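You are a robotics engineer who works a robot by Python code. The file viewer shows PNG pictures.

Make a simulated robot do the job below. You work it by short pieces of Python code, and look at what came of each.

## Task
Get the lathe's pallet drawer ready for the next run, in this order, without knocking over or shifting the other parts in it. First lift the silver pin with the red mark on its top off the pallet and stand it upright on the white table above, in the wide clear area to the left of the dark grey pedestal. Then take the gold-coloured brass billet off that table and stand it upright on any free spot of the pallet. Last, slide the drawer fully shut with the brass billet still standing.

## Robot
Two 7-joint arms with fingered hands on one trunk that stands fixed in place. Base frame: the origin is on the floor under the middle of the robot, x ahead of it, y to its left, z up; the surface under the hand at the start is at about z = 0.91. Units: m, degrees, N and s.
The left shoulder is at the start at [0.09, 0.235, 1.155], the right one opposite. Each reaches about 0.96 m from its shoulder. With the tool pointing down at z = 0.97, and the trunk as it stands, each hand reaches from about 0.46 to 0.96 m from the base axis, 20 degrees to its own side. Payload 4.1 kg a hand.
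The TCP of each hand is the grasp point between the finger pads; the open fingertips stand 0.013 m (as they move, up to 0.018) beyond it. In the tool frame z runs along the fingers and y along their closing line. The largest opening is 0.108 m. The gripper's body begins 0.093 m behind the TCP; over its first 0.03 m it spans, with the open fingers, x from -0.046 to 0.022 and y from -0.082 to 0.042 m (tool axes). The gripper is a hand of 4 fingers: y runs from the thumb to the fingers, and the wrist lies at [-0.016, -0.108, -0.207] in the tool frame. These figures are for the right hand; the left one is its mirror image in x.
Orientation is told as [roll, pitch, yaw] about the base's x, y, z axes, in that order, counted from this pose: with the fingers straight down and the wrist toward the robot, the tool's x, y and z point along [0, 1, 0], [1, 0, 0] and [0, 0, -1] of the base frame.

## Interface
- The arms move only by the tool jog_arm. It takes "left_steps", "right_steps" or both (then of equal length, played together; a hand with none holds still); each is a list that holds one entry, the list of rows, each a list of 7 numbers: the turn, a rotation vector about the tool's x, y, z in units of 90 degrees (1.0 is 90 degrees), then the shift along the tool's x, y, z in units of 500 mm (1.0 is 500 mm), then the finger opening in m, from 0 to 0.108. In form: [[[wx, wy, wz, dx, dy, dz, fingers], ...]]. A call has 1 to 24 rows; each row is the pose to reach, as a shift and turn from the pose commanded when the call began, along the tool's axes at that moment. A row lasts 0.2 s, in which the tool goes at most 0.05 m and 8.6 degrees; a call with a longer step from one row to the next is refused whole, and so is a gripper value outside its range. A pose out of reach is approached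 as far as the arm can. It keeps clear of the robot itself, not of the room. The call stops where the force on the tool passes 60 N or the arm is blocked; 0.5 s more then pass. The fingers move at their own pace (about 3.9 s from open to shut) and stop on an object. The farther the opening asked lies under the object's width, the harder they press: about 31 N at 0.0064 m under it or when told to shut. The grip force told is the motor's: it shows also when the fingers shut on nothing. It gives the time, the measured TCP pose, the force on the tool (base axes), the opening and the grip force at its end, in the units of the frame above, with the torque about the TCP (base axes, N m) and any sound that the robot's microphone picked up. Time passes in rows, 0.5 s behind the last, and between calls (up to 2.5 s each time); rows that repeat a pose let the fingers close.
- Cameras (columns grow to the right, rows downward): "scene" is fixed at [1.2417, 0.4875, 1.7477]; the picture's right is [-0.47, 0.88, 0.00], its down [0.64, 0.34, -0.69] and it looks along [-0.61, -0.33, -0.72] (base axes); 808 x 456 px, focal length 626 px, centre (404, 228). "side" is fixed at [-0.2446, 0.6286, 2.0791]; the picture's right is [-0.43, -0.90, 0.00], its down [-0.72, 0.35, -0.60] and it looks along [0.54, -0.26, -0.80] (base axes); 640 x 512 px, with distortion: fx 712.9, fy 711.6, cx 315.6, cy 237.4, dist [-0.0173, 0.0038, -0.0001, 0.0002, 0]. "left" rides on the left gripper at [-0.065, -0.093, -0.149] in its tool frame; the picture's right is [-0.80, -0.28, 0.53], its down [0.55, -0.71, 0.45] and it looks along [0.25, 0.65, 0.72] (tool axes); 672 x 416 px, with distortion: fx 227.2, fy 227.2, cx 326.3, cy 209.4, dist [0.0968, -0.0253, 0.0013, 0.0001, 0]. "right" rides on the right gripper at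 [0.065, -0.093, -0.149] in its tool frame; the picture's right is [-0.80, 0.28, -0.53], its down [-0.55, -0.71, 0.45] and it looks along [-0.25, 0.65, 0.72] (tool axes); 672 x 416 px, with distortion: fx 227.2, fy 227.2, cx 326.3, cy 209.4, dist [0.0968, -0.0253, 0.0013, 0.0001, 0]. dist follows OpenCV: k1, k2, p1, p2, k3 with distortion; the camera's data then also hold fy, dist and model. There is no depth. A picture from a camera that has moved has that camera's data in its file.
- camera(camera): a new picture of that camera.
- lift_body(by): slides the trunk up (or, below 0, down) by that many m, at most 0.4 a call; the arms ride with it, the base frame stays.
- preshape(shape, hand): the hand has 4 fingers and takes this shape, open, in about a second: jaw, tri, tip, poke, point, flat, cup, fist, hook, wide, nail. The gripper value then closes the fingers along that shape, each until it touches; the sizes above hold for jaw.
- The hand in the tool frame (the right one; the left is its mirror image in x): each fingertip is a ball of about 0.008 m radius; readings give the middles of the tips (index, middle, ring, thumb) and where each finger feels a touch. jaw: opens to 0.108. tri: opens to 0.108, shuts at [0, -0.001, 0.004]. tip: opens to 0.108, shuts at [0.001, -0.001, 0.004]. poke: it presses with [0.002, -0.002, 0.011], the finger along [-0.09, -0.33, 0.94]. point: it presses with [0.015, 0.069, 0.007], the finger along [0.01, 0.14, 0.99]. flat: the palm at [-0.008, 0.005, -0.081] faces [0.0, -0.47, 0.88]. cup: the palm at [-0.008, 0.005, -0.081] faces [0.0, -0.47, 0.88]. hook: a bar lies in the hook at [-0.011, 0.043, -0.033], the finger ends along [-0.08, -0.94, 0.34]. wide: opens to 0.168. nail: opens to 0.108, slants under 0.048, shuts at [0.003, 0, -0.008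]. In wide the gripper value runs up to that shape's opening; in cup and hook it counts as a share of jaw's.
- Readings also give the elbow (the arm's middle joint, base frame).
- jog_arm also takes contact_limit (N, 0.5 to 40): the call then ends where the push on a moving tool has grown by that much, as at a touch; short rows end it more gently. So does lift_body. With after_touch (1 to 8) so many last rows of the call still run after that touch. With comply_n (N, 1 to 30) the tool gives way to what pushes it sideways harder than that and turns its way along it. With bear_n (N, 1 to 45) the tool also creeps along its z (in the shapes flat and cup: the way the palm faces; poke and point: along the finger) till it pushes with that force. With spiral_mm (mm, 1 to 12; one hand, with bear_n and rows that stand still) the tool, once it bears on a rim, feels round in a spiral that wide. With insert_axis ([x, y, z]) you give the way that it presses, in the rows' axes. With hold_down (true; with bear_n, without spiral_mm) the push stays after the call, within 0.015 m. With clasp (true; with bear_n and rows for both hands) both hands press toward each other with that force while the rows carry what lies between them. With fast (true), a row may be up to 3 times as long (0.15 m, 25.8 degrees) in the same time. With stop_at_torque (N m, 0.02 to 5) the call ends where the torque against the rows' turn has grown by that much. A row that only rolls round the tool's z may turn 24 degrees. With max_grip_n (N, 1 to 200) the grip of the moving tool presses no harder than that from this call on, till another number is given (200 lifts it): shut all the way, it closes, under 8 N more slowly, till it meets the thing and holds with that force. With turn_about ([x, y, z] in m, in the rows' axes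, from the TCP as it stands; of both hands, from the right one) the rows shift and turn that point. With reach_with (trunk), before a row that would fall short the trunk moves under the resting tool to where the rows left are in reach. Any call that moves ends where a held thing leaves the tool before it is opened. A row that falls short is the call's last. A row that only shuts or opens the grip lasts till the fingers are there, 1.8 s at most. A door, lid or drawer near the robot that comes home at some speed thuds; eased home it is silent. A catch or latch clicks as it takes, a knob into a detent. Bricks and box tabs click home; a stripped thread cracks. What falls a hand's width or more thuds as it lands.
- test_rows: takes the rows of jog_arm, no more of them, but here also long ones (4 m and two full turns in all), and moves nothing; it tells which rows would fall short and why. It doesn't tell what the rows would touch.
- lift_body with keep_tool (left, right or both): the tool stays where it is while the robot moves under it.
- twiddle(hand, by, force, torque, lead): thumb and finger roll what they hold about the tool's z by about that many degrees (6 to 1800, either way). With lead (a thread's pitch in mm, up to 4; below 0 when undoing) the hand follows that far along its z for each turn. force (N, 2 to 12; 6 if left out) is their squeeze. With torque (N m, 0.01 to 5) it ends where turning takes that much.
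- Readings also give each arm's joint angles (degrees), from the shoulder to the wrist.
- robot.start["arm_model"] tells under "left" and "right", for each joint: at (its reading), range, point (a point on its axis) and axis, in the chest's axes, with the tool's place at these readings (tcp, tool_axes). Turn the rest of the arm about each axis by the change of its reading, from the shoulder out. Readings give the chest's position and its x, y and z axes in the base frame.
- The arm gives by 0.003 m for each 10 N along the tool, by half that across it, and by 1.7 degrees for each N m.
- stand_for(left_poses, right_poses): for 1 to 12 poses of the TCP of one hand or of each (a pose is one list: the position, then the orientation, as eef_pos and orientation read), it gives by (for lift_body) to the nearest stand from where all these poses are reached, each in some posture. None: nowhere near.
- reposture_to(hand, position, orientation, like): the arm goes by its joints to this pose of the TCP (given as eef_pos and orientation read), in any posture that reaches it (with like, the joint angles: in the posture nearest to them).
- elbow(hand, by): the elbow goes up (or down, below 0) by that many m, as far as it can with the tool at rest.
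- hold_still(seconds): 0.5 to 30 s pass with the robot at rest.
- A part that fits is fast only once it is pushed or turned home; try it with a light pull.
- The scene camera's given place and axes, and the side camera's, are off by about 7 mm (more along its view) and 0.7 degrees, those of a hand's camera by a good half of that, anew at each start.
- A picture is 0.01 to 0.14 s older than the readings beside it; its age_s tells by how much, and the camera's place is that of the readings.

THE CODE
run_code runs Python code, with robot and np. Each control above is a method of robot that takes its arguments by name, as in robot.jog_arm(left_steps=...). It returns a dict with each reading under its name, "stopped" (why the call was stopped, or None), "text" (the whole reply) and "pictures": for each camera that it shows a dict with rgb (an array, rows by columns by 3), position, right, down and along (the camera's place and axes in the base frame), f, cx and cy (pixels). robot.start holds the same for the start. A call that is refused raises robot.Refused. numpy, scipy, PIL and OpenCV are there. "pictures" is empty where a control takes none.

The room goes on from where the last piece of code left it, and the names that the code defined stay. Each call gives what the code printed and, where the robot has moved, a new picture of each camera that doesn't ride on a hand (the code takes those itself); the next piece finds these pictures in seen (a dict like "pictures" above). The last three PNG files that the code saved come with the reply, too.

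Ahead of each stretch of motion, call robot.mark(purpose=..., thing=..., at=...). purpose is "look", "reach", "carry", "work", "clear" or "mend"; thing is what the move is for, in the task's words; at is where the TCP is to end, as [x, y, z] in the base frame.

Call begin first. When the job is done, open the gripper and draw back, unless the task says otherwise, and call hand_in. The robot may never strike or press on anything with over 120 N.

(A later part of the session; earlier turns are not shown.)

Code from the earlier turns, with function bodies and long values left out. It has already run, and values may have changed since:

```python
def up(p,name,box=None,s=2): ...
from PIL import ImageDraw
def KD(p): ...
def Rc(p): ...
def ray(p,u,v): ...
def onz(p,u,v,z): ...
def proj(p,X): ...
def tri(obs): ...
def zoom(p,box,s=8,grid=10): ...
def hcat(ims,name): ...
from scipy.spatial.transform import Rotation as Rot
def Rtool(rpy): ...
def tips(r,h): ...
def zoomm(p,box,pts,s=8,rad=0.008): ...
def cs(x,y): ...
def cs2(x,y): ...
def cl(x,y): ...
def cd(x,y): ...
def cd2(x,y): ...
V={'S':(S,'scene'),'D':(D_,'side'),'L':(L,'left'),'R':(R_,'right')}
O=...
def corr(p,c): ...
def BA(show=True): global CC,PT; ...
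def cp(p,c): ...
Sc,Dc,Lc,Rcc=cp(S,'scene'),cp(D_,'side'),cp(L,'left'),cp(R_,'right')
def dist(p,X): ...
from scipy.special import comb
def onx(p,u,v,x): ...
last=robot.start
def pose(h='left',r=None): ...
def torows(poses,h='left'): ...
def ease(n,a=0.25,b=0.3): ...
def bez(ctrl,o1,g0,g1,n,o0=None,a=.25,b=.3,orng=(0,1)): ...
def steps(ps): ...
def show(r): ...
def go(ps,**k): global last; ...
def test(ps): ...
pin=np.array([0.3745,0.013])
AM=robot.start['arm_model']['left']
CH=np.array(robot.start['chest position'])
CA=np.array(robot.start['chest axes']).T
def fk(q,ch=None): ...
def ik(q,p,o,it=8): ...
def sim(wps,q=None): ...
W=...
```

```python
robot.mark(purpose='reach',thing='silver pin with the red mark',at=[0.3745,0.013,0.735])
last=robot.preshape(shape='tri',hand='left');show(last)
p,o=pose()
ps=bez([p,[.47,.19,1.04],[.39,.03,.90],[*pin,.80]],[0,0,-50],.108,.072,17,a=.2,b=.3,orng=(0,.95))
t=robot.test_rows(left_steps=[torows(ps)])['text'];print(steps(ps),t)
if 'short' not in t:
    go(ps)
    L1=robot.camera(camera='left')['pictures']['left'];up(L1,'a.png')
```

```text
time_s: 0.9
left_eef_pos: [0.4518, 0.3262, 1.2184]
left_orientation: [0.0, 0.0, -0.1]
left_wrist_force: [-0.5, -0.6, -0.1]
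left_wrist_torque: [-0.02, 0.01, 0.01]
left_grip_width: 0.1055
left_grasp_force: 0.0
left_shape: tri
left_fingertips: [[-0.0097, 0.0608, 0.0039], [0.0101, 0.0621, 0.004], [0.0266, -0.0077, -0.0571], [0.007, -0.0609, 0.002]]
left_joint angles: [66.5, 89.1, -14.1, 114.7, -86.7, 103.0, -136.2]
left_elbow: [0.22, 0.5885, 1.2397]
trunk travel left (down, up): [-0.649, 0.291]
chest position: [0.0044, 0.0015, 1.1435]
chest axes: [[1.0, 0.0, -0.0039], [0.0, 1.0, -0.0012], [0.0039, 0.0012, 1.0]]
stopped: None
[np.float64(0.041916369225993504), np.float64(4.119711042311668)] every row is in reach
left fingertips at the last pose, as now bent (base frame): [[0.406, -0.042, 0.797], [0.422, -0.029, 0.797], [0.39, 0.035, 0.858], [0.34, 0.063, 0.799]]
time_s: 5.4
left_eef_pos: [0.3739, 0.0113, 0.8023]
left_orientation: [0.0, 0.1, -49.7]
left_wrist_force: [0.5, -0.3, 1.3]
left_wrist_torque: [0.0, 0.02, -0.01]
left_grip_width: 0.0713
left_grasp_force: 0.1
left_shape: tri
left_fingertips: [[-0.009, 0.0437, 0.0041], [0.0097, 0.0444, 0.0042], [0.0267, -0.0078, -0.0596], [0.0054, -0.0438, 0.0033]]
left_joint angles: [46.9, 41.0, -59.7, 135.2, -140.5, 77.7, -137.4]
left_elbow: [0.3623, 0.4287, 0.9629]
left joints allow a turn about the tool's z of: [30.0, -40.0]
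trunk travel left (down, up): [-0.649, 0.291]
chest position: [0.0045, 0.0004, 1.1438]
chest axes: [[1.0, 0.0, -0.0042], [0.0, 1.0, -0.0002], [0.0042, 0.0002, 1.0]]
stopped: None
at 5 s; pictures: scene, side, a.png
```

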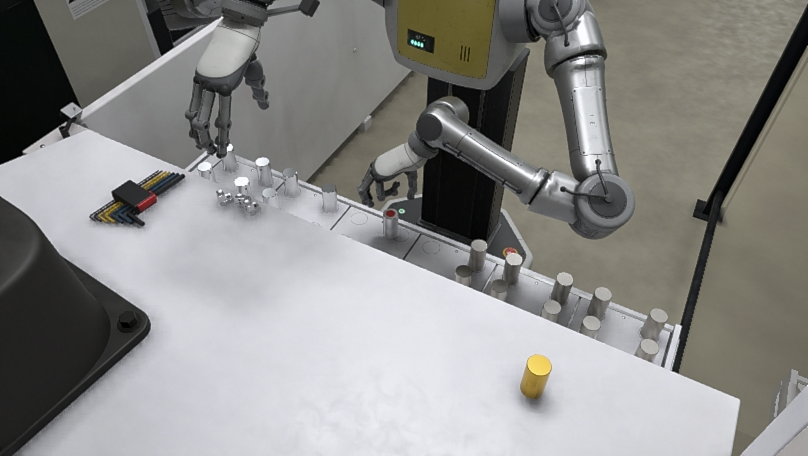

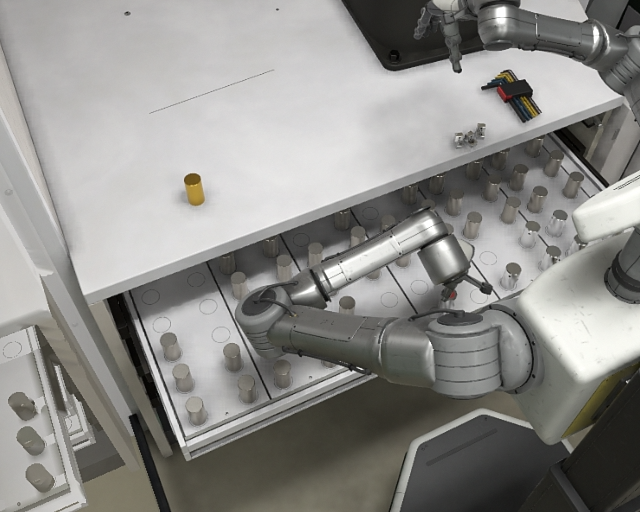

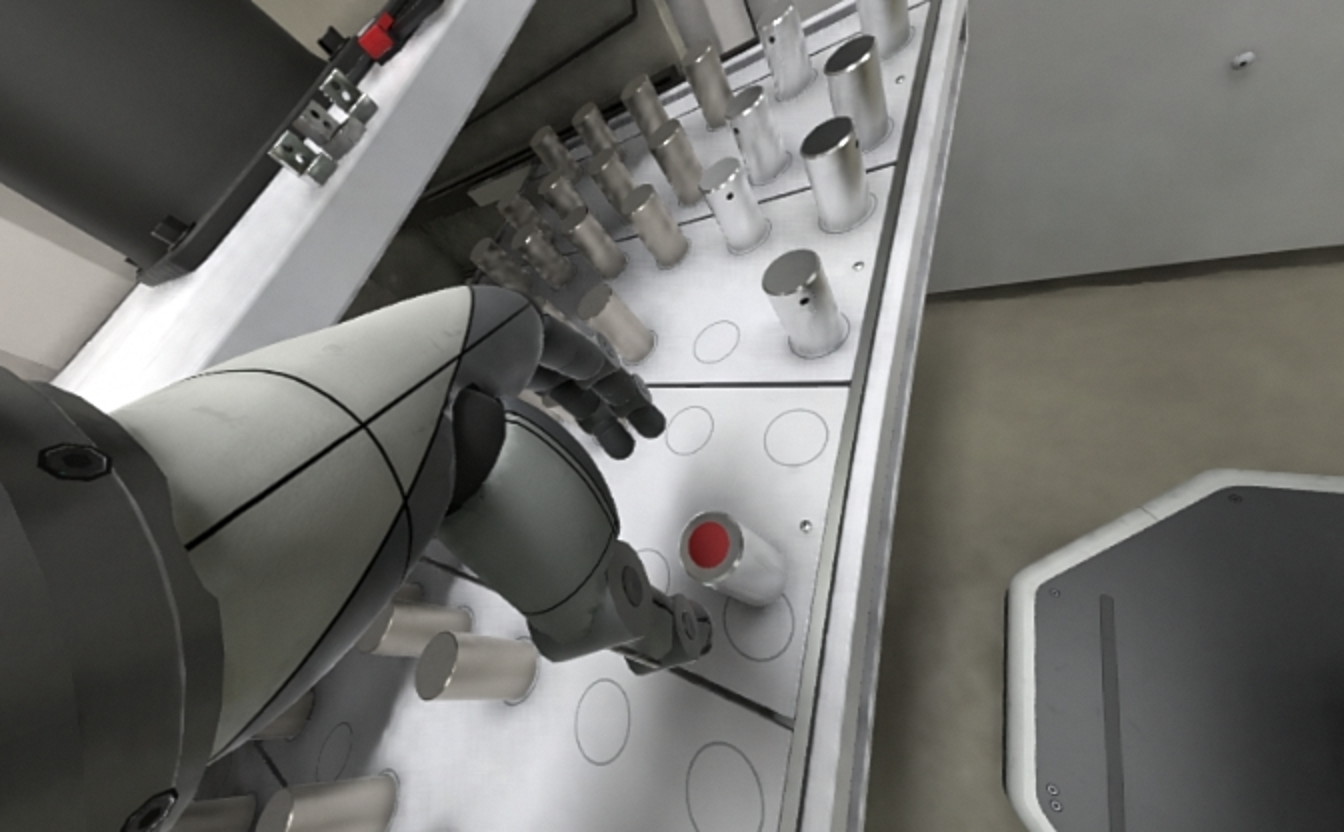

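```python
def redc(p,box):
    a=p['rgb'].astype(float)[box[1]:box[3],box[0]:box[2]];m=(a[...,0]>1.6*a[...,1])&(a[...,0]>60)
    y,x=np.nonzero(m);return x.mean()+box[0],y.mean()+box[1]
V['L1']=(L1,'left')
O['pin']['L1']=redc(L1,(330,250,380,300))
O['c1H']['L1']=cs2(796,437);O['c2H']['L1']=cs2(689,430);O['c1G']['L1']=cs2(759,622);O['c2F']['L1']=cs2(603,721)
print(O['pin']['L1'],proj(cp(L1,'left'),PT['pin']))
BA(False)
for n in ['pin','bt','bb','corner','c1F','c1G','c1H','c2F','c2G','c2H','1E','1A']: print(n,PT[n],{v:(proj(corr(V[v][0],CC[V[v][1]]),PT[n])[0]-uv).round(1).tolist() for v,uv in O[n].items()})
def cyl(p,c,z0,z1,box,s=8,r=.017,im=None):
    im=im or zoom(p,box,s);d=ImageDraw.Draw(im);a=np.linspace(0,2*np.pi,40)
    for z in(z0,z1):
        uv=proj(p,np.c_[c[0]+r*np.cos(a),c[1]+r*np.sin(a),z+0*a])
        d.line([tuple(x) for x in (uv-box[:2]+.5)*s],fill=(0,255,0))
    return im
cyl(cp(L1,'left'),PT['pin'],.69,.755,(320,240,410,340)).save('a.png')
```

```text
(np.float64(353.9725274725275), np.float64(271.99725274725273)) [[353.2456 273.2047]]
scene [ 0.28 -0.95  0.23] [ 0.0002 -0.0031  0.006 ]
side [0.26 0.02 0.06] [-0.001   0.0004 -0.0033]
left [ 0.05 -0.33  0.06] [-0.0017 -0.      0.0003]
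right [0.02 0.17 0.08] [ 0.0017  0.0012 -0.0006]
pin [0.3743 0.0117 0.7524] {'S': [-0.2, 0.0], 'D': [-0.2, 0.0], 'L': [0.2, -0.1], 'L1': [0.0, 0.2]}
bt [0.7314 0.4458 0.9767] {'S': [-0.0, -0.0], 'D': [0.1, 0.5], 'L': [-0.3, -0.5]}
bb [0.7318 0.4463 0.9108] {'S': [0.1, 0.1], 'D': [0.4, -0.0], 'L': [-0.2, -0.0]}
corner [0.6028 0.7229 0.9085] {'S': [-0.2, -0.1], 'D': [-0.4, 0.1]}
c1F [0.3691 0.1138 0.689 ] {'S': [0.1, 0.1], 'L': [0.1, -0.1]}
c1G [0.3686 0.0356 0.6882] {'S': [-0.0, -0.3], 'L': [-0.4, 0.2], 'L1': [0.1, -0.2]}
c1H [ 0.3687 -0.0751  0.6897] {'S': [0.1, 0.0], 'D': [0.1, 0.3], 'L1': [-0.2, -0.1]}
c2F [0.4495 0.1137 0.6879] {'L': [-0.0, -0.4], 'D': [0.2, 0.2], 'L1': [0.0, 0.1]}
c2G [0.4488 0.0352 0.6896] {'L': [-0.1, 0.1], 'D': [0.2, -0.1]}
c2H [ 0.4491 -0.0753  0.6891] {'L': [0.0, -0.1], 'D': [0.1, 0.1], 'L1': [-0.0, 0.1]}
1E [0.3691 0.2244 0.7541] {'S': [0.3, 0.1], 'L': [0.2, -0.2]}
1A [0.37   0.6036 0.753 ] {'S': [-0.0, -0.0], 'D': [-0.0, 0.0]}
at 5 s; pictures: a.png
```

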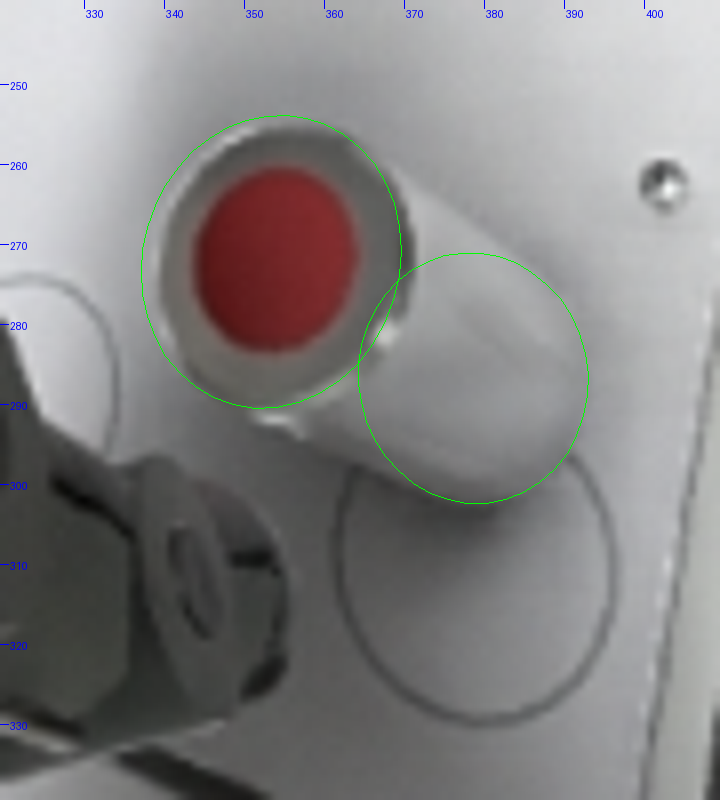

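```python
pin=PT['pin'][:2].copy()
p,o=pose()
tgt=np.array([*pin,.737])
ps=bez([p,tgt],[0,0,-50],.072,.058,6,a=.3,b=.5)
ps+= [(tgt,np.array([0,0,-50.]),.024)]
go(ps)
L2=robot.camera(camera='left')['pictures']['left'];up(L2,'a.png',box=(240,160,440,350),s=5)
```

```text
time_s: 8.4
left_eef_pos: [0.3745, 0.0123, 0.7353]
left_orientation: [-0.1, 0.1, -50.4]
left_wrist_force: [-0.9, 0.8, 0.1]
left_wrist_torque: [0.0, -0.02, 0.02]
left_grip_width: 0.0251
left_grasp_force: 20.3
left_shape: tri
left_fingertips: [[-0.0102, 0.0194, 0.0038], [0.0097, 0.0212, 0.0035], [0.0272, -0.0066, -0.0648], [0.0006, -0.0224, 0.0031]]
left_touch: [[-0.0078, 0.0166, 0.0044], [0.0082, 0.0162, 0.004], -, [0.001, -0.0167, 0.0031]]
left_joint angles: [41.1, 41.2, -64.6, 129.8, -147.6, 69.7, -140.9]
left_elbow: [0.3305, 0.4395, 0.9347]
left joints allow a turn about the tool's z of: [30.0, -60.0]
trunk travel left (down, up): [-0.649, 0.291]
chest position: [0.0053, 0.0005, 1.1419]
chest axes: [[1.0, 0.0, -0.0041], [0.0, 1.0, -0.0002], [0.0041, 0.0002, 1.0]]
stopped: None
at 8 s; pictures: scene, side, a.png
```

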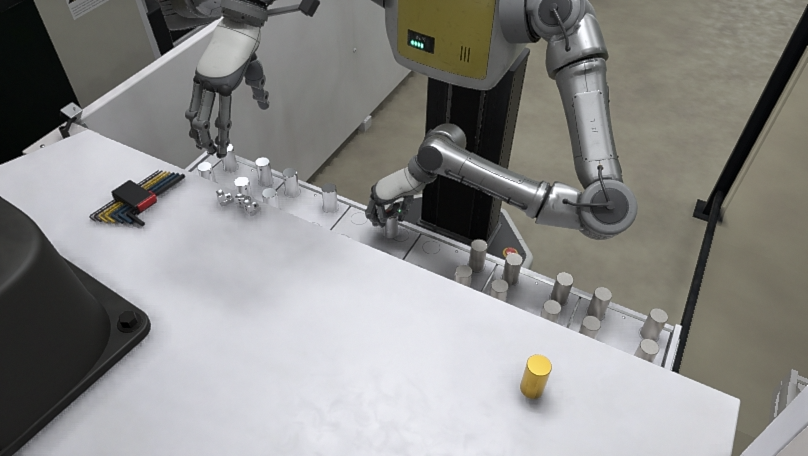

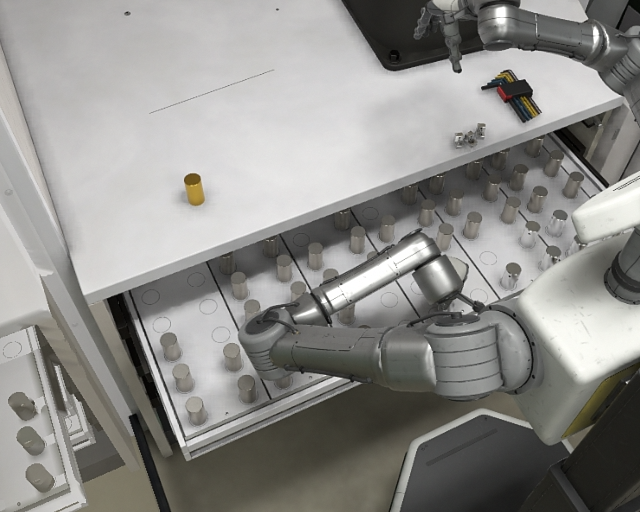

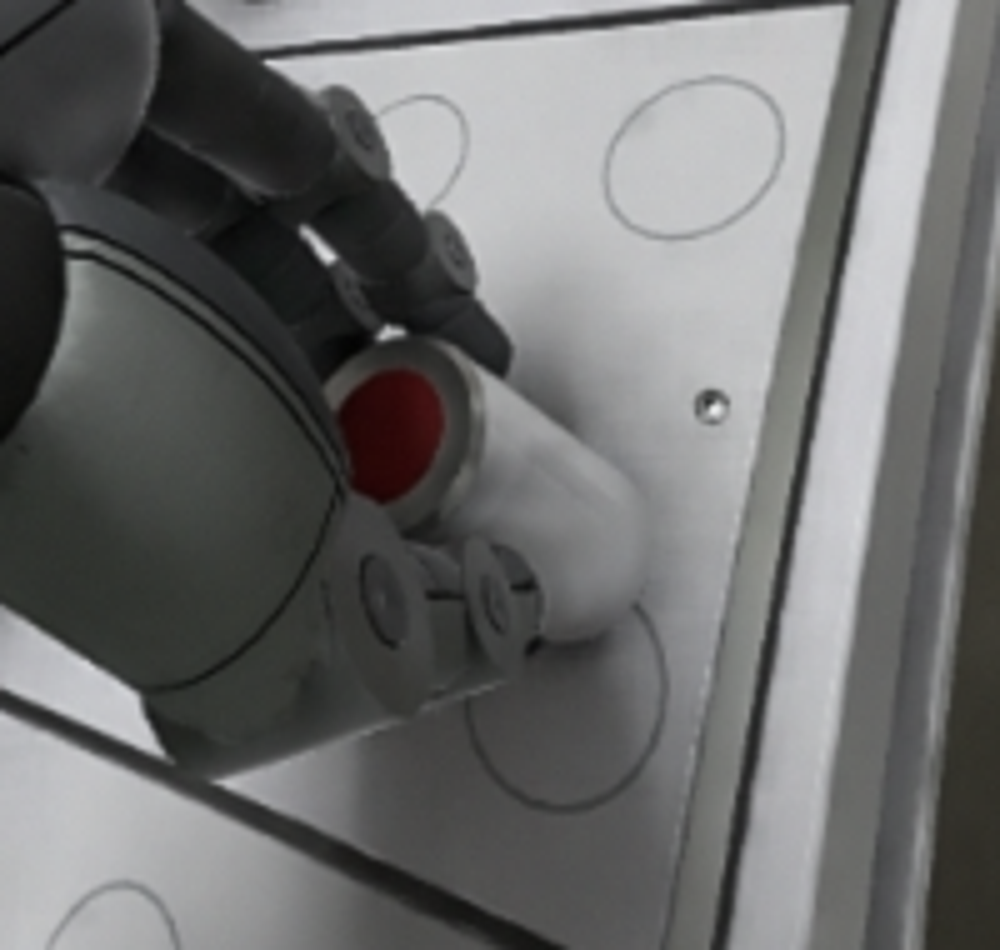

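```python
place=np.array([.86,.21])
robot.mark(purpose='carry',thing='silver pin with the red mark',at=[*place,.955])
p,o=pose()
ps=bez([p,[*pin,.88],[.44,.05,1.10],[.60,.17,1.10],[.85,.21,1.07],[*place,.972]],[0,0,8],.02,.02,24,a=.22,b=.28,orng=(.2,.97))
for q in ps: print(q[0].round(3),q[1].round(0))
t=robot.test_rows(left_steps=[torows(ps)])['text'];print(steps(ps),t)
if 'short' not in t:
    go(ps)
    L3=robot.camera(camera='left')['pictures']['left'];up(L3,'a.png',box=(240,160,440,350),s=5);up(L3,'b.png')
```

```text
[0.375 0.012 0.739] [ -0.   0. -50.]
[0.375 0.012 0.751] [ -0.   0. -50.]
[0.376 0.013 0.771] [ -0.   0. -50.]
[0.379 0.015 0.799] [ -0.   0. -50.]
[0.386 0.019 0.834] [ -0.   0. -50.]
[0.397 0.026 0.873] [ -0.   0. -50.]
[0.412 0.035 0.912] [ -0.   0. -47.]
[0.431 0.046 0.947] [ -0.   0. -43.]
[0.455 0.06  0.979] [ -0.   0. -39.]
[0.484 0.075 1.006] [ -0.   0. -35.]
[0.516 0.091 1.027] [ -0.   0. -30.]
[0.55  0.108 1.044] [ -0.   0. -26.]
[0.587 0.125 1.055] [ -0.   0. -22.]
[0.626 0.141 1.061] [ -0.   0. -18.]
[0.665 0.156 1.063] [ -0.   0. -13.]
[0.705 0.17  1.061] [-0.  0. -9.]
[0.744 0.183 1.054] [-0.  0. -5.]
[0.782 0.193 1.043] [-0.  0. -1.]
[0.812 0.201 1.029] [-0.  0.  2.]
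[0.835 0.206 1.014] [-0.  0.  5.]
[0.85  0.209 0.998] [-0.  0.  7.]
[0.857 0.21  0.984] [0. 0. 8.]
[0.86  0.21  0.975] [0. 0. 8.]
[0.86  0.21  0.972] [0. 0. 8.]
[np.float64(0.042045901507359935), np.float64(4.21357329165486)] every row is in reach
left fingertips at the last pose, as now bent (base frame): [[0.88, 0.205, 0.97], [0.878, 0.224, 0.97], [0.847, 0.237, 1.039], [0.837, 0.209, 0.971]]
time_s: 14.5
left_eef_pos: [0.8583, 0.2118, 0.9743]
left_orientation: [-0.1, 0.0, 8.5]
left_wrist_force: [0.0, 0.2, -3.9]
left_wrist_torque: [-0.02, 0.01, -0.03]
left_grip_width: 0.0248
left_grasp_force: 23.3
left_shape: tri
left_fingertips: [[-0.0091, 0.0203, 0.0041], [0.0097, 0.0212, 0.0035], [0.0266, -0.0053, -0.0706], [0.0006, -0.0224, 0.0031]]
left_touch: [[-0.0066, 0.0158, 0.0041], [0.007, 0.0159, 0.0045], -, [0.0011, -0.0171, 0.0033]]
left_joint angles: [76.9, 38.6, -45.2, 50.5, -128.8, 72.2, -148.7]
left_elbow: [0.453, 0.366, 1.132]
left joints allow a turn about the tool's z of: [10.0, -50.0]
trunk travel left (down, up): [-0.649, 0.291]
chest position: [0.0061, 0.0007, 1.1393]
chest axes: [[1.0, 0.0, -0.006], [0.0, 1.0, -0.0005], [0.006, 0.0005, 1.0]]
stopped: None
at 15 s; pictures: scene, side, a.png, b.png
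```

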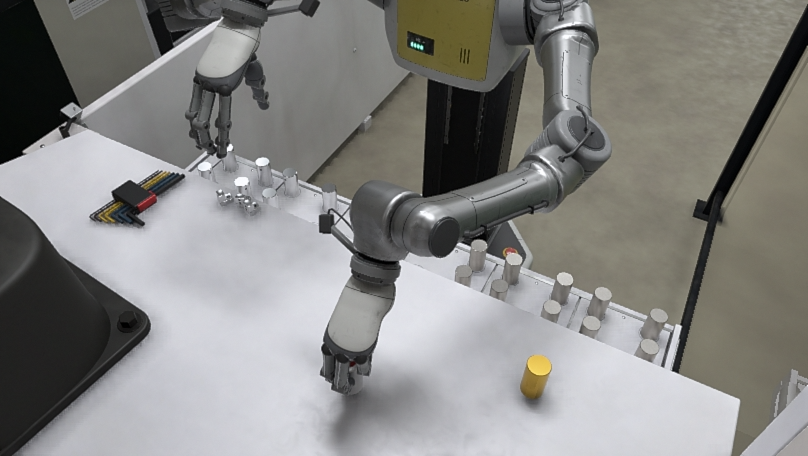

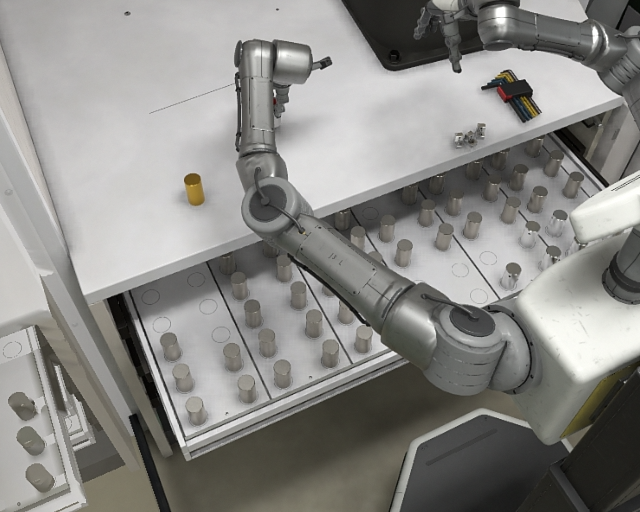

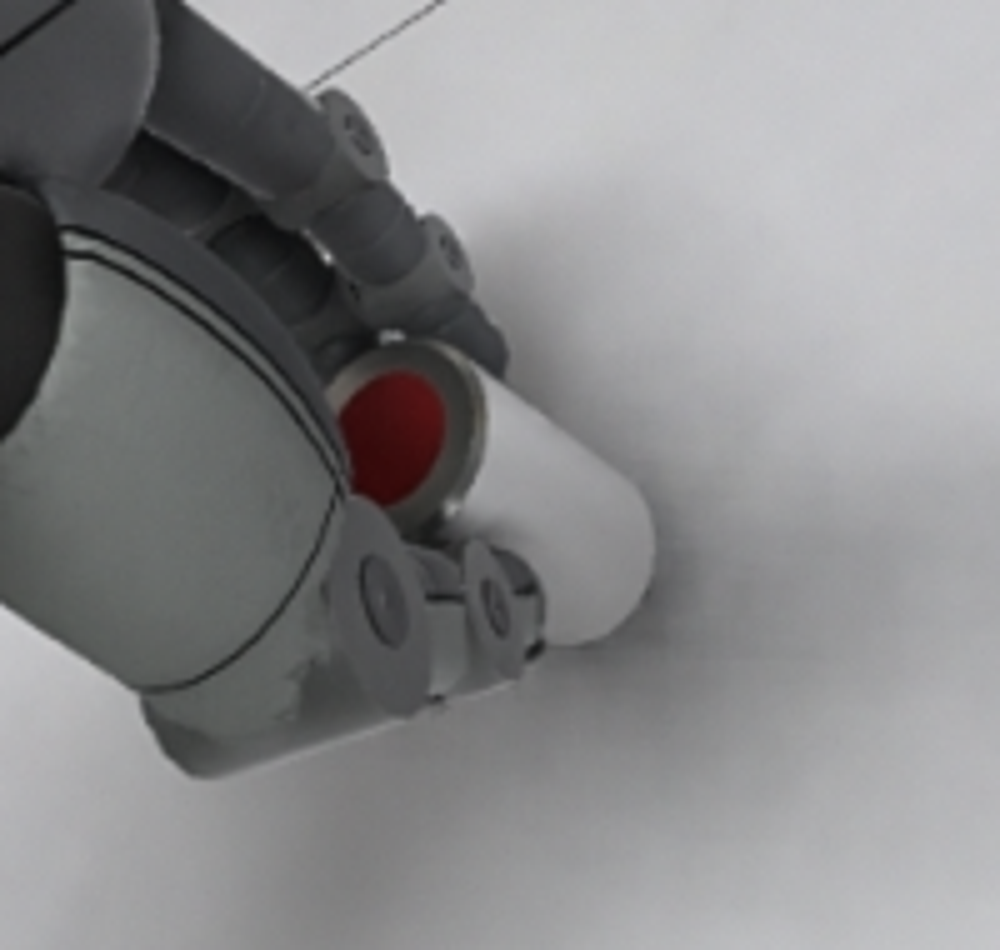

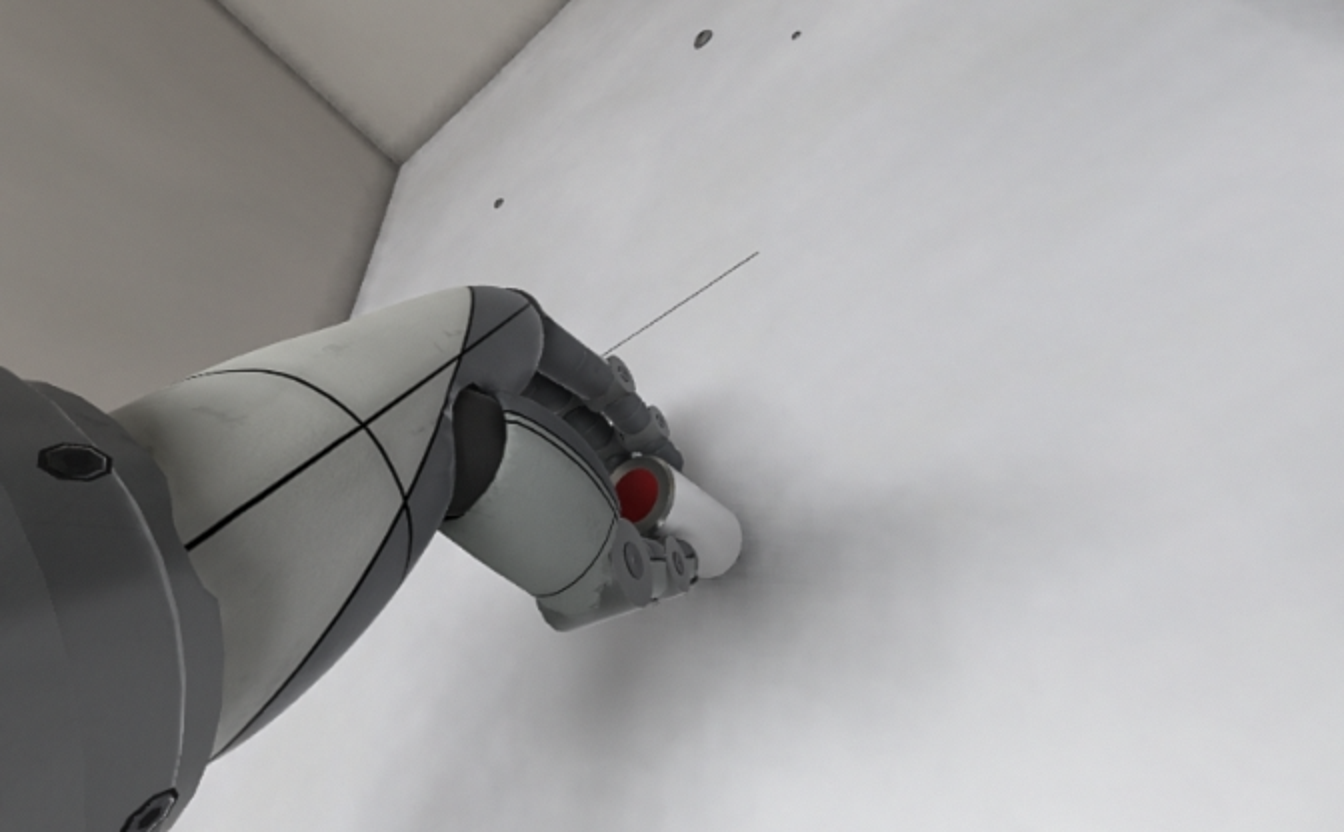

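```python
p,o=pose()
zs=[.970,.9655,.9615,.959,.957,.9555,.954,.9525,.951]
go([(np.array([p[0],p[1],z]),o,.02) for z in zs],contact_limit=4)
```

```text
time_s: 16.5
left_eef_pos: [0.8586, 0.2109, 0.958]
left_orientation: [-0.1, -0.1, 8.5]
left_wrist_force: [0.6, 0.2, -1.7]
left_wrist_torque: [0.0, 0.01, -0.03]
left_grip_width: 0.0248
left_grasp_force: 23.3
left_shape: tri
left_fingertips: [[-0.0103, 0.0197, 0.0038], [0.0097, 0.0212, 0.0035], [0.0266, -0.0053, -0.0706], [0.0006, -0.0224, 0.0031]]
left_touch: [[-0.0062, 0.0161, 0.0041], [0.0067, 0.0162, 0.0036], -, [0.0005, -0.0165, 0.0027]]
left_joint angles: [75.8, 38.4, -45.8, 50.7, -129.1, 71.0, -148.1]
left_elbow: [0.4491, 0.3692, 1.1251]
left joints allow a turn about the tool's z of: [10.0, -60.0]
trunk travel left (down, up): [-0.646, 0.294]
chest position: [0.0057, 0.0007, 1.1393]
chest axes: [[1.0, 0.0001, -0.0056], [-0.0001, 1.0, -0.0005], [0.0056, 0.0005, 1.0]]
stopped in row 7 (left hand): the force on the tool changed by as much as was asked; the commanded pose now lies on the row's line, as far along as the tool got
stopped: stopped in row 7 (left hand): the force on the tool changed by as much as was asked; the commanded pose now lies on the row's line, as far along as the tool got
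at 16 s; pictures: scene, side
```

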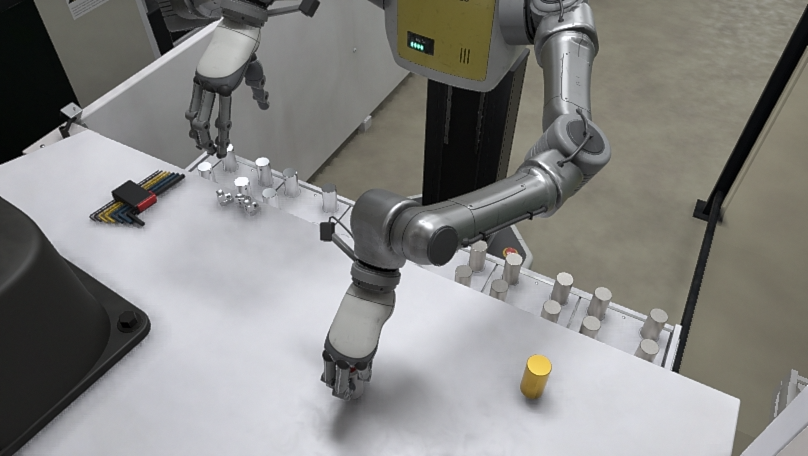

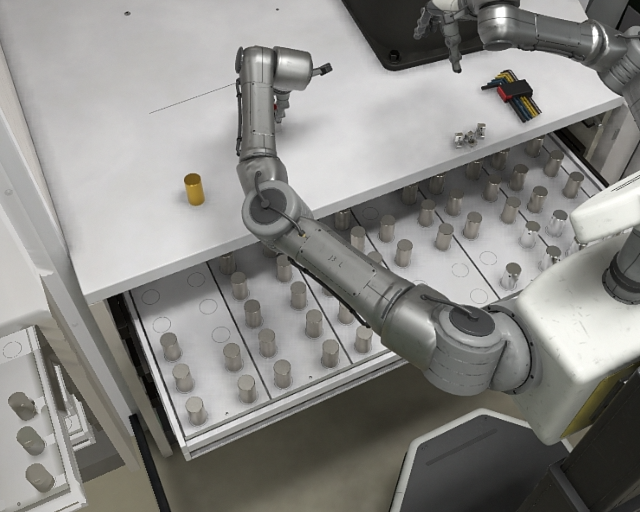

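```python
p,o=pose()
robot.mark(purpose='clear',thing='silver pin with the red mark',at=[p[0],p[1],1.01])
p1=p-[0,0,.0005]
go([(p1,o,.058)]+bez([p1,[p[0],p[1],1.01]],o,.06,.068,4,a=.5,b=.25))
bil=np.array([.7316,.446])
robot.mark(purpose='reach',thing='brass billet',at=[*bil,.958])
p,o=pose()
ps=bez([p,[.85,.23,1.05],[.745,.425,1.06],[*bil,1.015]],[0,0,18],.068,.07,10,a=.3,b=.4)
t=robot.test_rows(left_steps=[torows(ps)])['text'];print(steps(ps),t)
if 'short' not in t:
    go(ps)
    L4=robot.camera(camera='left')['pictures']['left'];up(L4,'b.png')
    cyl(cp(L4,'left'),bil,.911,.976,(310,230,410,330)).save('a.png')
```

```text
time_s: 19.2
left_eef_pos: [0.8583, 0.2113, 1.0088]
left_orientation: [-0.1, -0.1, 8.5]
left_wrist_force: [-0.4, -0.5, -0.3]
left_wrist_torque: [0.0, 0.01, -0.04]
left_grip_width: 0.0672
left_grasp_force: 0.1
left_shape: tri
left_fingertips: [[-0.0087, 0.042, 0.0037], [0.0088, 0.0411, 0.0037], [0.0268, -0.0075, -0.0602], [0.0039, -0.0406, 0.0023]]
left_joint angles: [80.1, 39.2, -45.6, 49.4, -127.1, 74.4, -149.6]
left_elbow: [0.4527, 0.3635, 1.1544]
left joints allow a turn about the tool's z of: [10.0, -50.0]
trunk travel left (down, up): [-0.646, 0.294]
chest position: [0.0065, 0.0, 1.1392]
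chest axes: [[1.0, 0.0, -0.0054], [0.0, 1.0, -0.0004], [0.0054, 0.0004, 1.0]]
stopped: None
[np.float64(0.04340258966995121), np.float64(1.4617189742301928)] every row is in reach
left fingertips at the last pose, as now bent (base frame): [[0.776, 0.451, 1.011], [0.769, 0.468, 1.011], [0.717, 0.47, 1.075], [0.693, 0.438, 1.012]]
time_s: 21.7
left_eef_pos: [0.7331, 0.4481, 1.016]
left_orientation: [0.2, -0.2, 17.5]
left_wrist_force: [-0.3, 0.0, 0.4]
left_wrist_torque: [0.0, 0.0, 0.0]
left_grip_width: 0.0695
left_grasp_force: 0.0
left_shape: tri
left_fingertips: [[-0.0086, 0.0421, 0.0037], [0.0101, 0.0419, 0.0037], [0.0268, -0.0075, -0.0602], [0.0034, -0.0416, 0.0028]]
left_joint angles: [62.3, 70.6, -39.2, 75.4, -116.7, 76.0, -147.2]
left_elbow: [0.3191, 0.5463, 1.1523]
left joints allow a turn about the tool's z of: [20.0, -110.0]
trunk travel left (down, up): [-0.646, 0.294]
chest position: [0.0047, 0.002, 1.1403]
chest axes: [[1.0, 0.0001, -0.0048], [-0.0001, 1.0, -0.0013], [0.0048, 0.0013, 1.0]]
stopped: None
at 22 s; pictures: scene, side, b.png, a.png
```

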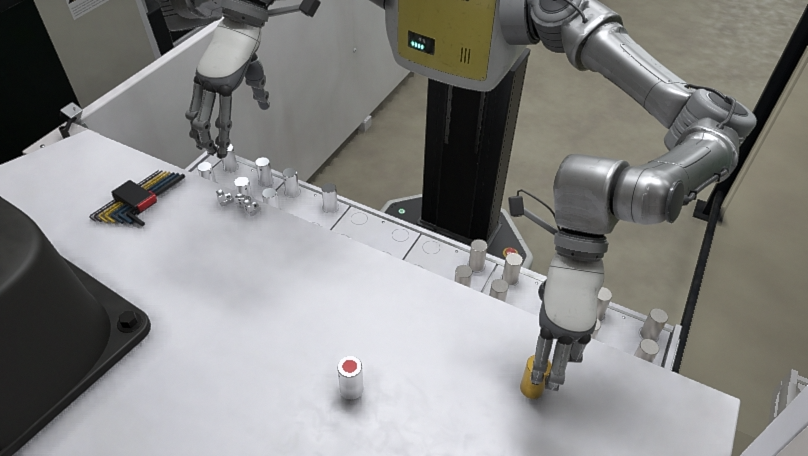

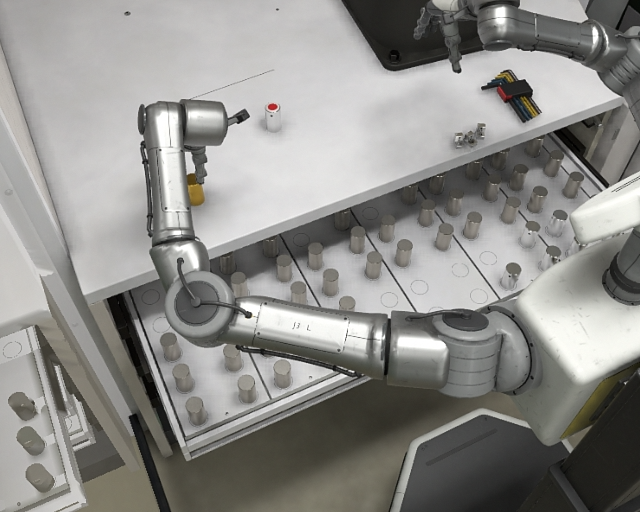

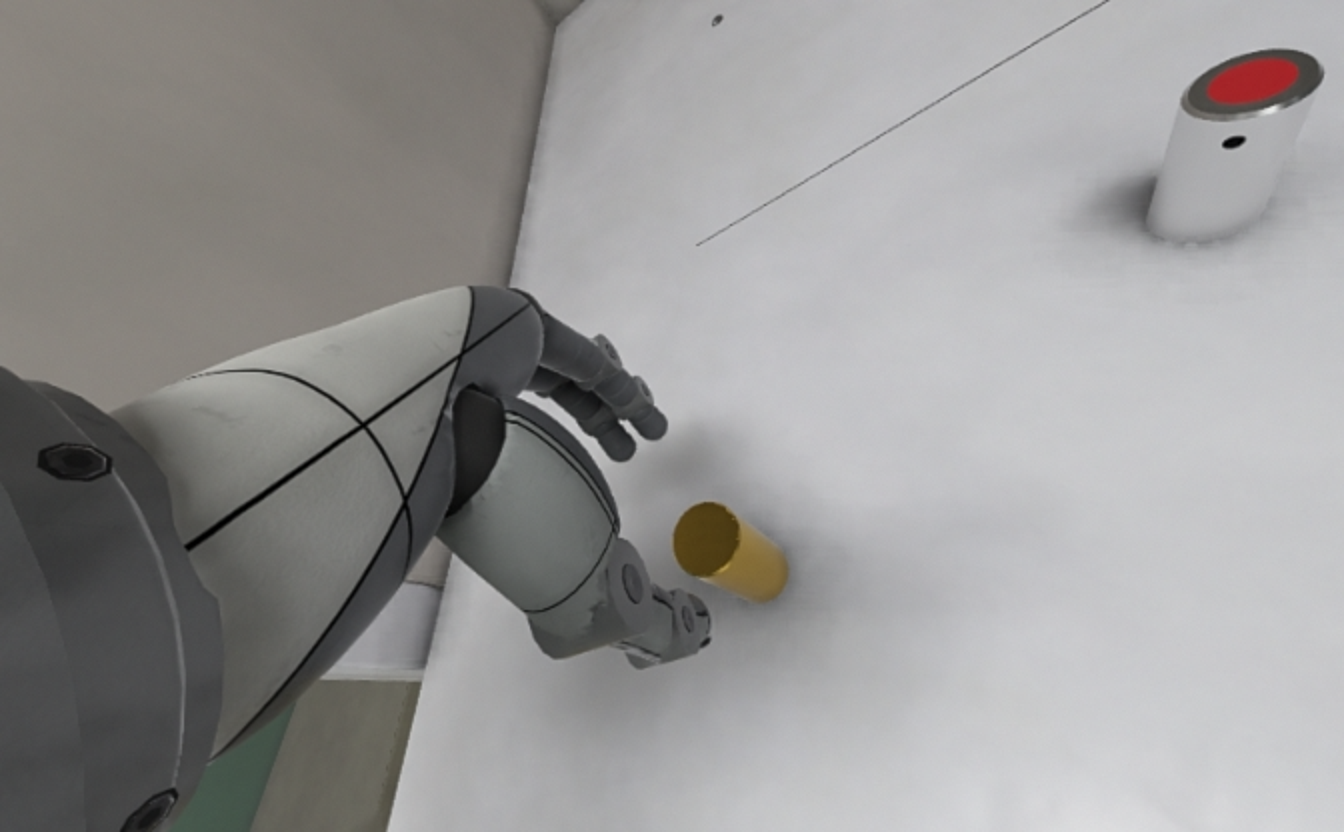

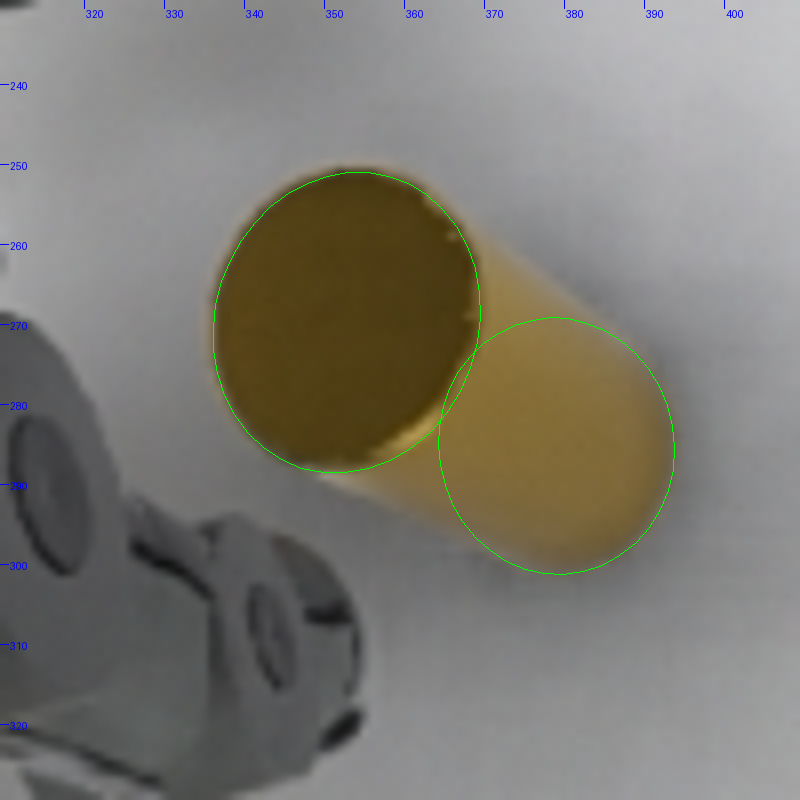

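```python
p,o=pose()
tgt=np.array([bil[0]+.0005,bil[1]+.0007,.9595])
ps=bez([p,tgt],[0,0,17.5],.07,.058,5,a=.3,b=.5)
ps+= [(tgt,np.array([0,0,17.5]),.02)]
go(ps)
L5=robot.camera(camera='left')['pictures']['left'];up(L5,'a.png',box=(240,160,440,350),s=5)
```

```text
time_s: 24.5
left_eef_pos: [0.7311, 0.4449, 0.9583]
left_orientation: [-0.5, 0.1, 17.5]
left_wrist_force: [-0.9, 0.1, 0.3]
left_wrist_torque: [0.0, -0.01, 0.01]
left_grip_width: 0.0266
left_grasp_force: 31.3
left_shape: tri
left_fingertips: [[-0.0087, 0.0211, 0.0037], [0.0098, 0.0213, 0.0036], [0.0265, -0.0066, -0.0661], [0.0009, -0.0223, 0.0025]]
left_touch: [[-0.0068, 0.0168, 0.0041], [0.006, 0.0168, 0.003], -, [0.0012, -0.0154, 0.0021]]
left_joint angles: [56.6, 69.5, -38.7, 77.0, -118.8, 71.5, -145.1]
left_elbow: [0.3101, 0.5514, 1.1249]
left joints allow a turn about the tool's z of: [20.0, -110.0]
trunk travel left (down, up): [-0.646, 0.294]
chest position: [0.0059, 0.0019, 1.1383]
chest axes: [[1.0, 0.0, -0.0048], [0.0, 1.0, -0.0014], [0.0048, 0.0014, 1.0]]
stopped: None
at 24 s; pictures: scene, side, a.png
```

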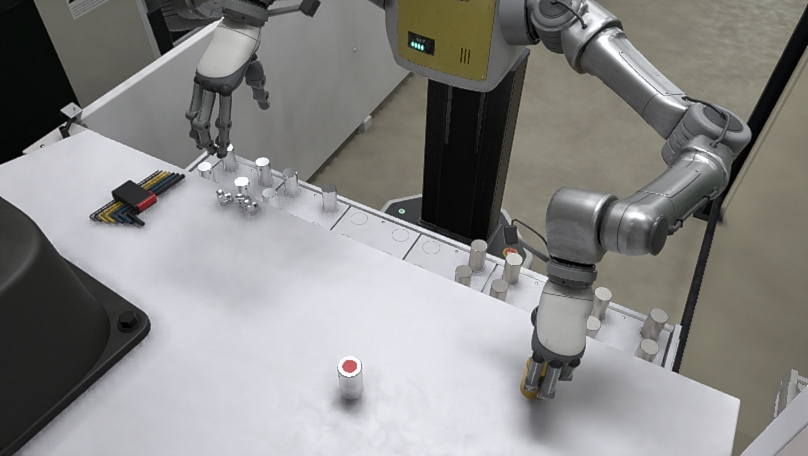

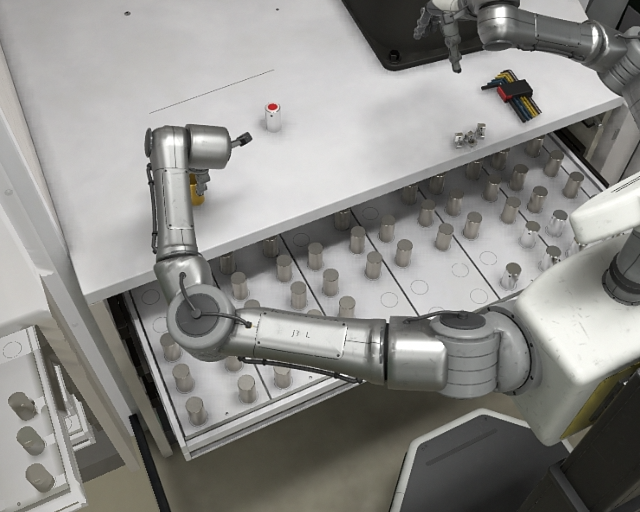

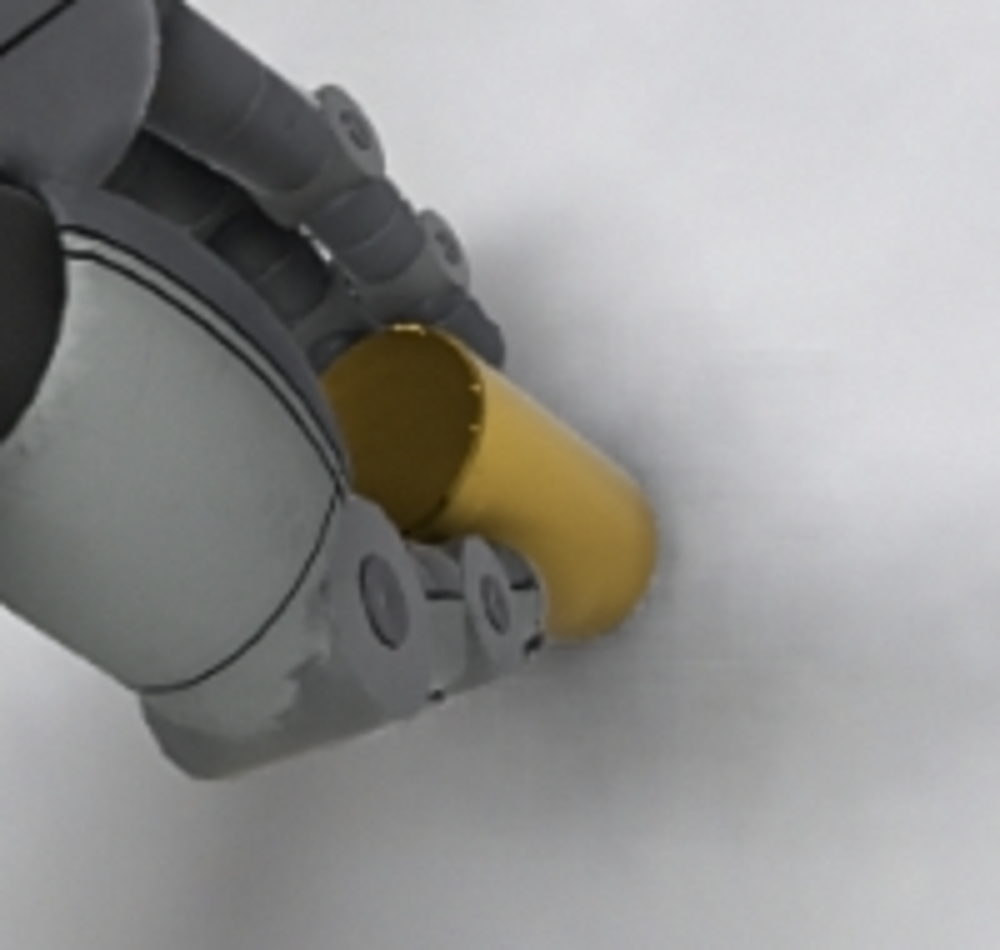

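```python
spot=np.array([.3688,.0355])
robot.mark(purpose='carry',thing='brass billet',at=[*spot,.7365])
p,o=pose()
ps=bez([p,[.73,.445,1.06],[.56,.34,1.10],[.45,.13,1.00],[.375,.04,.88],[*spot,.755]],[0,0,-48],.02,.02,22,a=.22,b=.3,orng=(.06,.9))
q=np.array(last['left_joint angles'])
for w in ps:
    q=ik(q,w[0],w[1]);print(w[0].round(3),w[1].round(0),q.round(0))
t=robot.test_rows(left_steps=[torows(ps)])['text'];print(steps(ps),t)
if 'short' not in t:
    go(ps)
    L6=robot.camera(camera='left')['pictures']['left'];up(L6,'b.png')
    pc=cp(L6,'left');box=(280,200,420,340)
    im=cyl(pc,spot,.689,.689,box,s=7,r=.0205);p,o=pose()
    cyl(pc,p,p[2]-.0473,p[2]+.0177,box,s=7,im=im).save('a.png')
```

```text
[0.731 0.445 0.963] [-0.  0. 18.] [  57.   69.  -39.   75. -119.   71. -146.]
[0.729 0.443 0.976] [-0.  0. 18.] [  58.   69.  -39.   76. -118.   73. -146.]
[0.72  0.438 0.996] [-0.  0. 18.] [  59.   70.  -38.   78. -118.   75. -145.]
[0.701 0.423 1.017] [-0.  0. 14.] [  59.   73.  -37.   83. -115.   77. -145.]
[0.672 0.399 1.033] [-0.  0. 10.] [  58.   75.  -36.   90. -112.   78. -145.]
[0.64  0.369 1.041] [-0.  0.  5.] [  57.   77.  -35.   97. -109.   78. -144.]
[0.609 0.338 1.041] [-0.  0.  0.] [  56.   79.  -34.  104. -107.   79. -143.]
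[0.58  0.305 1.036] [-0.  0. -5.] [  56.   79.  -33.  111. -106.   78. -141.]
[0.551 0.273 1.027] [-0.  0. -9.] [  55.   78.  -33.  117. -106.   78. -139.]
[0.524 0.24  1.014] [ -0.   0. -14.] [  55.   77.  -34.  122. -106.   78. -137.]
[0.499 0.208 0.998] [ -0.   0. -19.] [  55.   74.  -35.  127. -108.   79. -135.]
[0.475 0.176 0.978] [ -0.   0. -24.] [  55.   70.  -37.  131. -111.   79. -133.]
[0.452 0.146 0.955] [ -0.   0. -28.] [  55.   66.  -40.  135. -114.   80. -132.]
[0.431 0.117 0.929] [ -0.   0. -33.] [  55.   61.  -43.  138. -119.   80. -131.]
[0.412 0.091 0.899] [ -0.   0. -38.] [  53.   56.  -47.  139. -124.   80. -132.]
[0.396 0.069 0.866] [ -0.   0. -43.] [  51.   52.  -52.  139. -129.   79. -134.]
[0.384 0.053 0.835] [ -0.   0. -47.] [  48.   49.  -55.  138. -134.   76. -136.]
[0.376 0.044 0.807] [  0.   0. -48.] [  46.   47.  -58.  137. -138.   75. -138.]
[0.372 0.039 0.785] [  0.   0. -48.] [  44.   46.  -60.  136. -142.   73. -138.]
[0.37  0.036 0.768] [  0.   0. -48.] [  42.   45.  -62.  135. -145.   72. -138.]
[0.369 0.036 0.758] [  0.   0. -48.] [  41.   45.  -63.  134. -146.   71. -139.]
[0.369 0.036 0.755] [  0.   0. -48.] [  41.   45.  -63.  134. -146.   71. -139.]
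[np.float64(0.04420231181981117), np.float64(4.789891334076905)] every row is in reach
left fingertips at the last pose, as now bent (base frame): [[0.378, 0.014, 0.749], [0.392, 0.027, 0.751], [0.386, 0.059, 0.82], [0.357, 0.053, 0.752]]
time_s: 30.1
left_eef_pos: [0.3697, 0.0362, 0.754]
left_orientation: [0.1, 0.4, -47.7]
left_wrist_force: [0.7, -0.2, -6.6]
left_wrist_torque: [-0.02, 0.01, 0.01]
left_grip_width: 0.0258
left_grasp_force: 28.6
left_shape: tri
left_fingertips: [[-0.0087, 0.0211, 0.0037], [0.009, 0.0207, 0.0035], [0.0266, -0.0052, -0.071], [0.0009, -0.0223, 0.0025]]
left_touch: [[-0.0072, 0.0174, 0.0041], [0.007, 0.0168, 0.0045], -, [0.0013, -0.0155, 0.0029]]
left_joint angles: [41.9, 44.9, -63.2, 134.3, -146.2, 72.2, -137.5]
left_elbow: [0.3301, 0.4603, 0.9511]
left joints allow a turn about the tool's z of: [30.0, -50.0]
trunk travel left (down, up): [-0.646, 0.294]
chest position: [0.0062, -0.0008, 1.1393]
chest axes: [[1.0, 0.0, -0.0045], [0.0, 1.0, -0.0004], [0.0045, 0.0004, 1.0]]
stopped: None
at 30 s; pictures: scene, side, b.png, a.png
```

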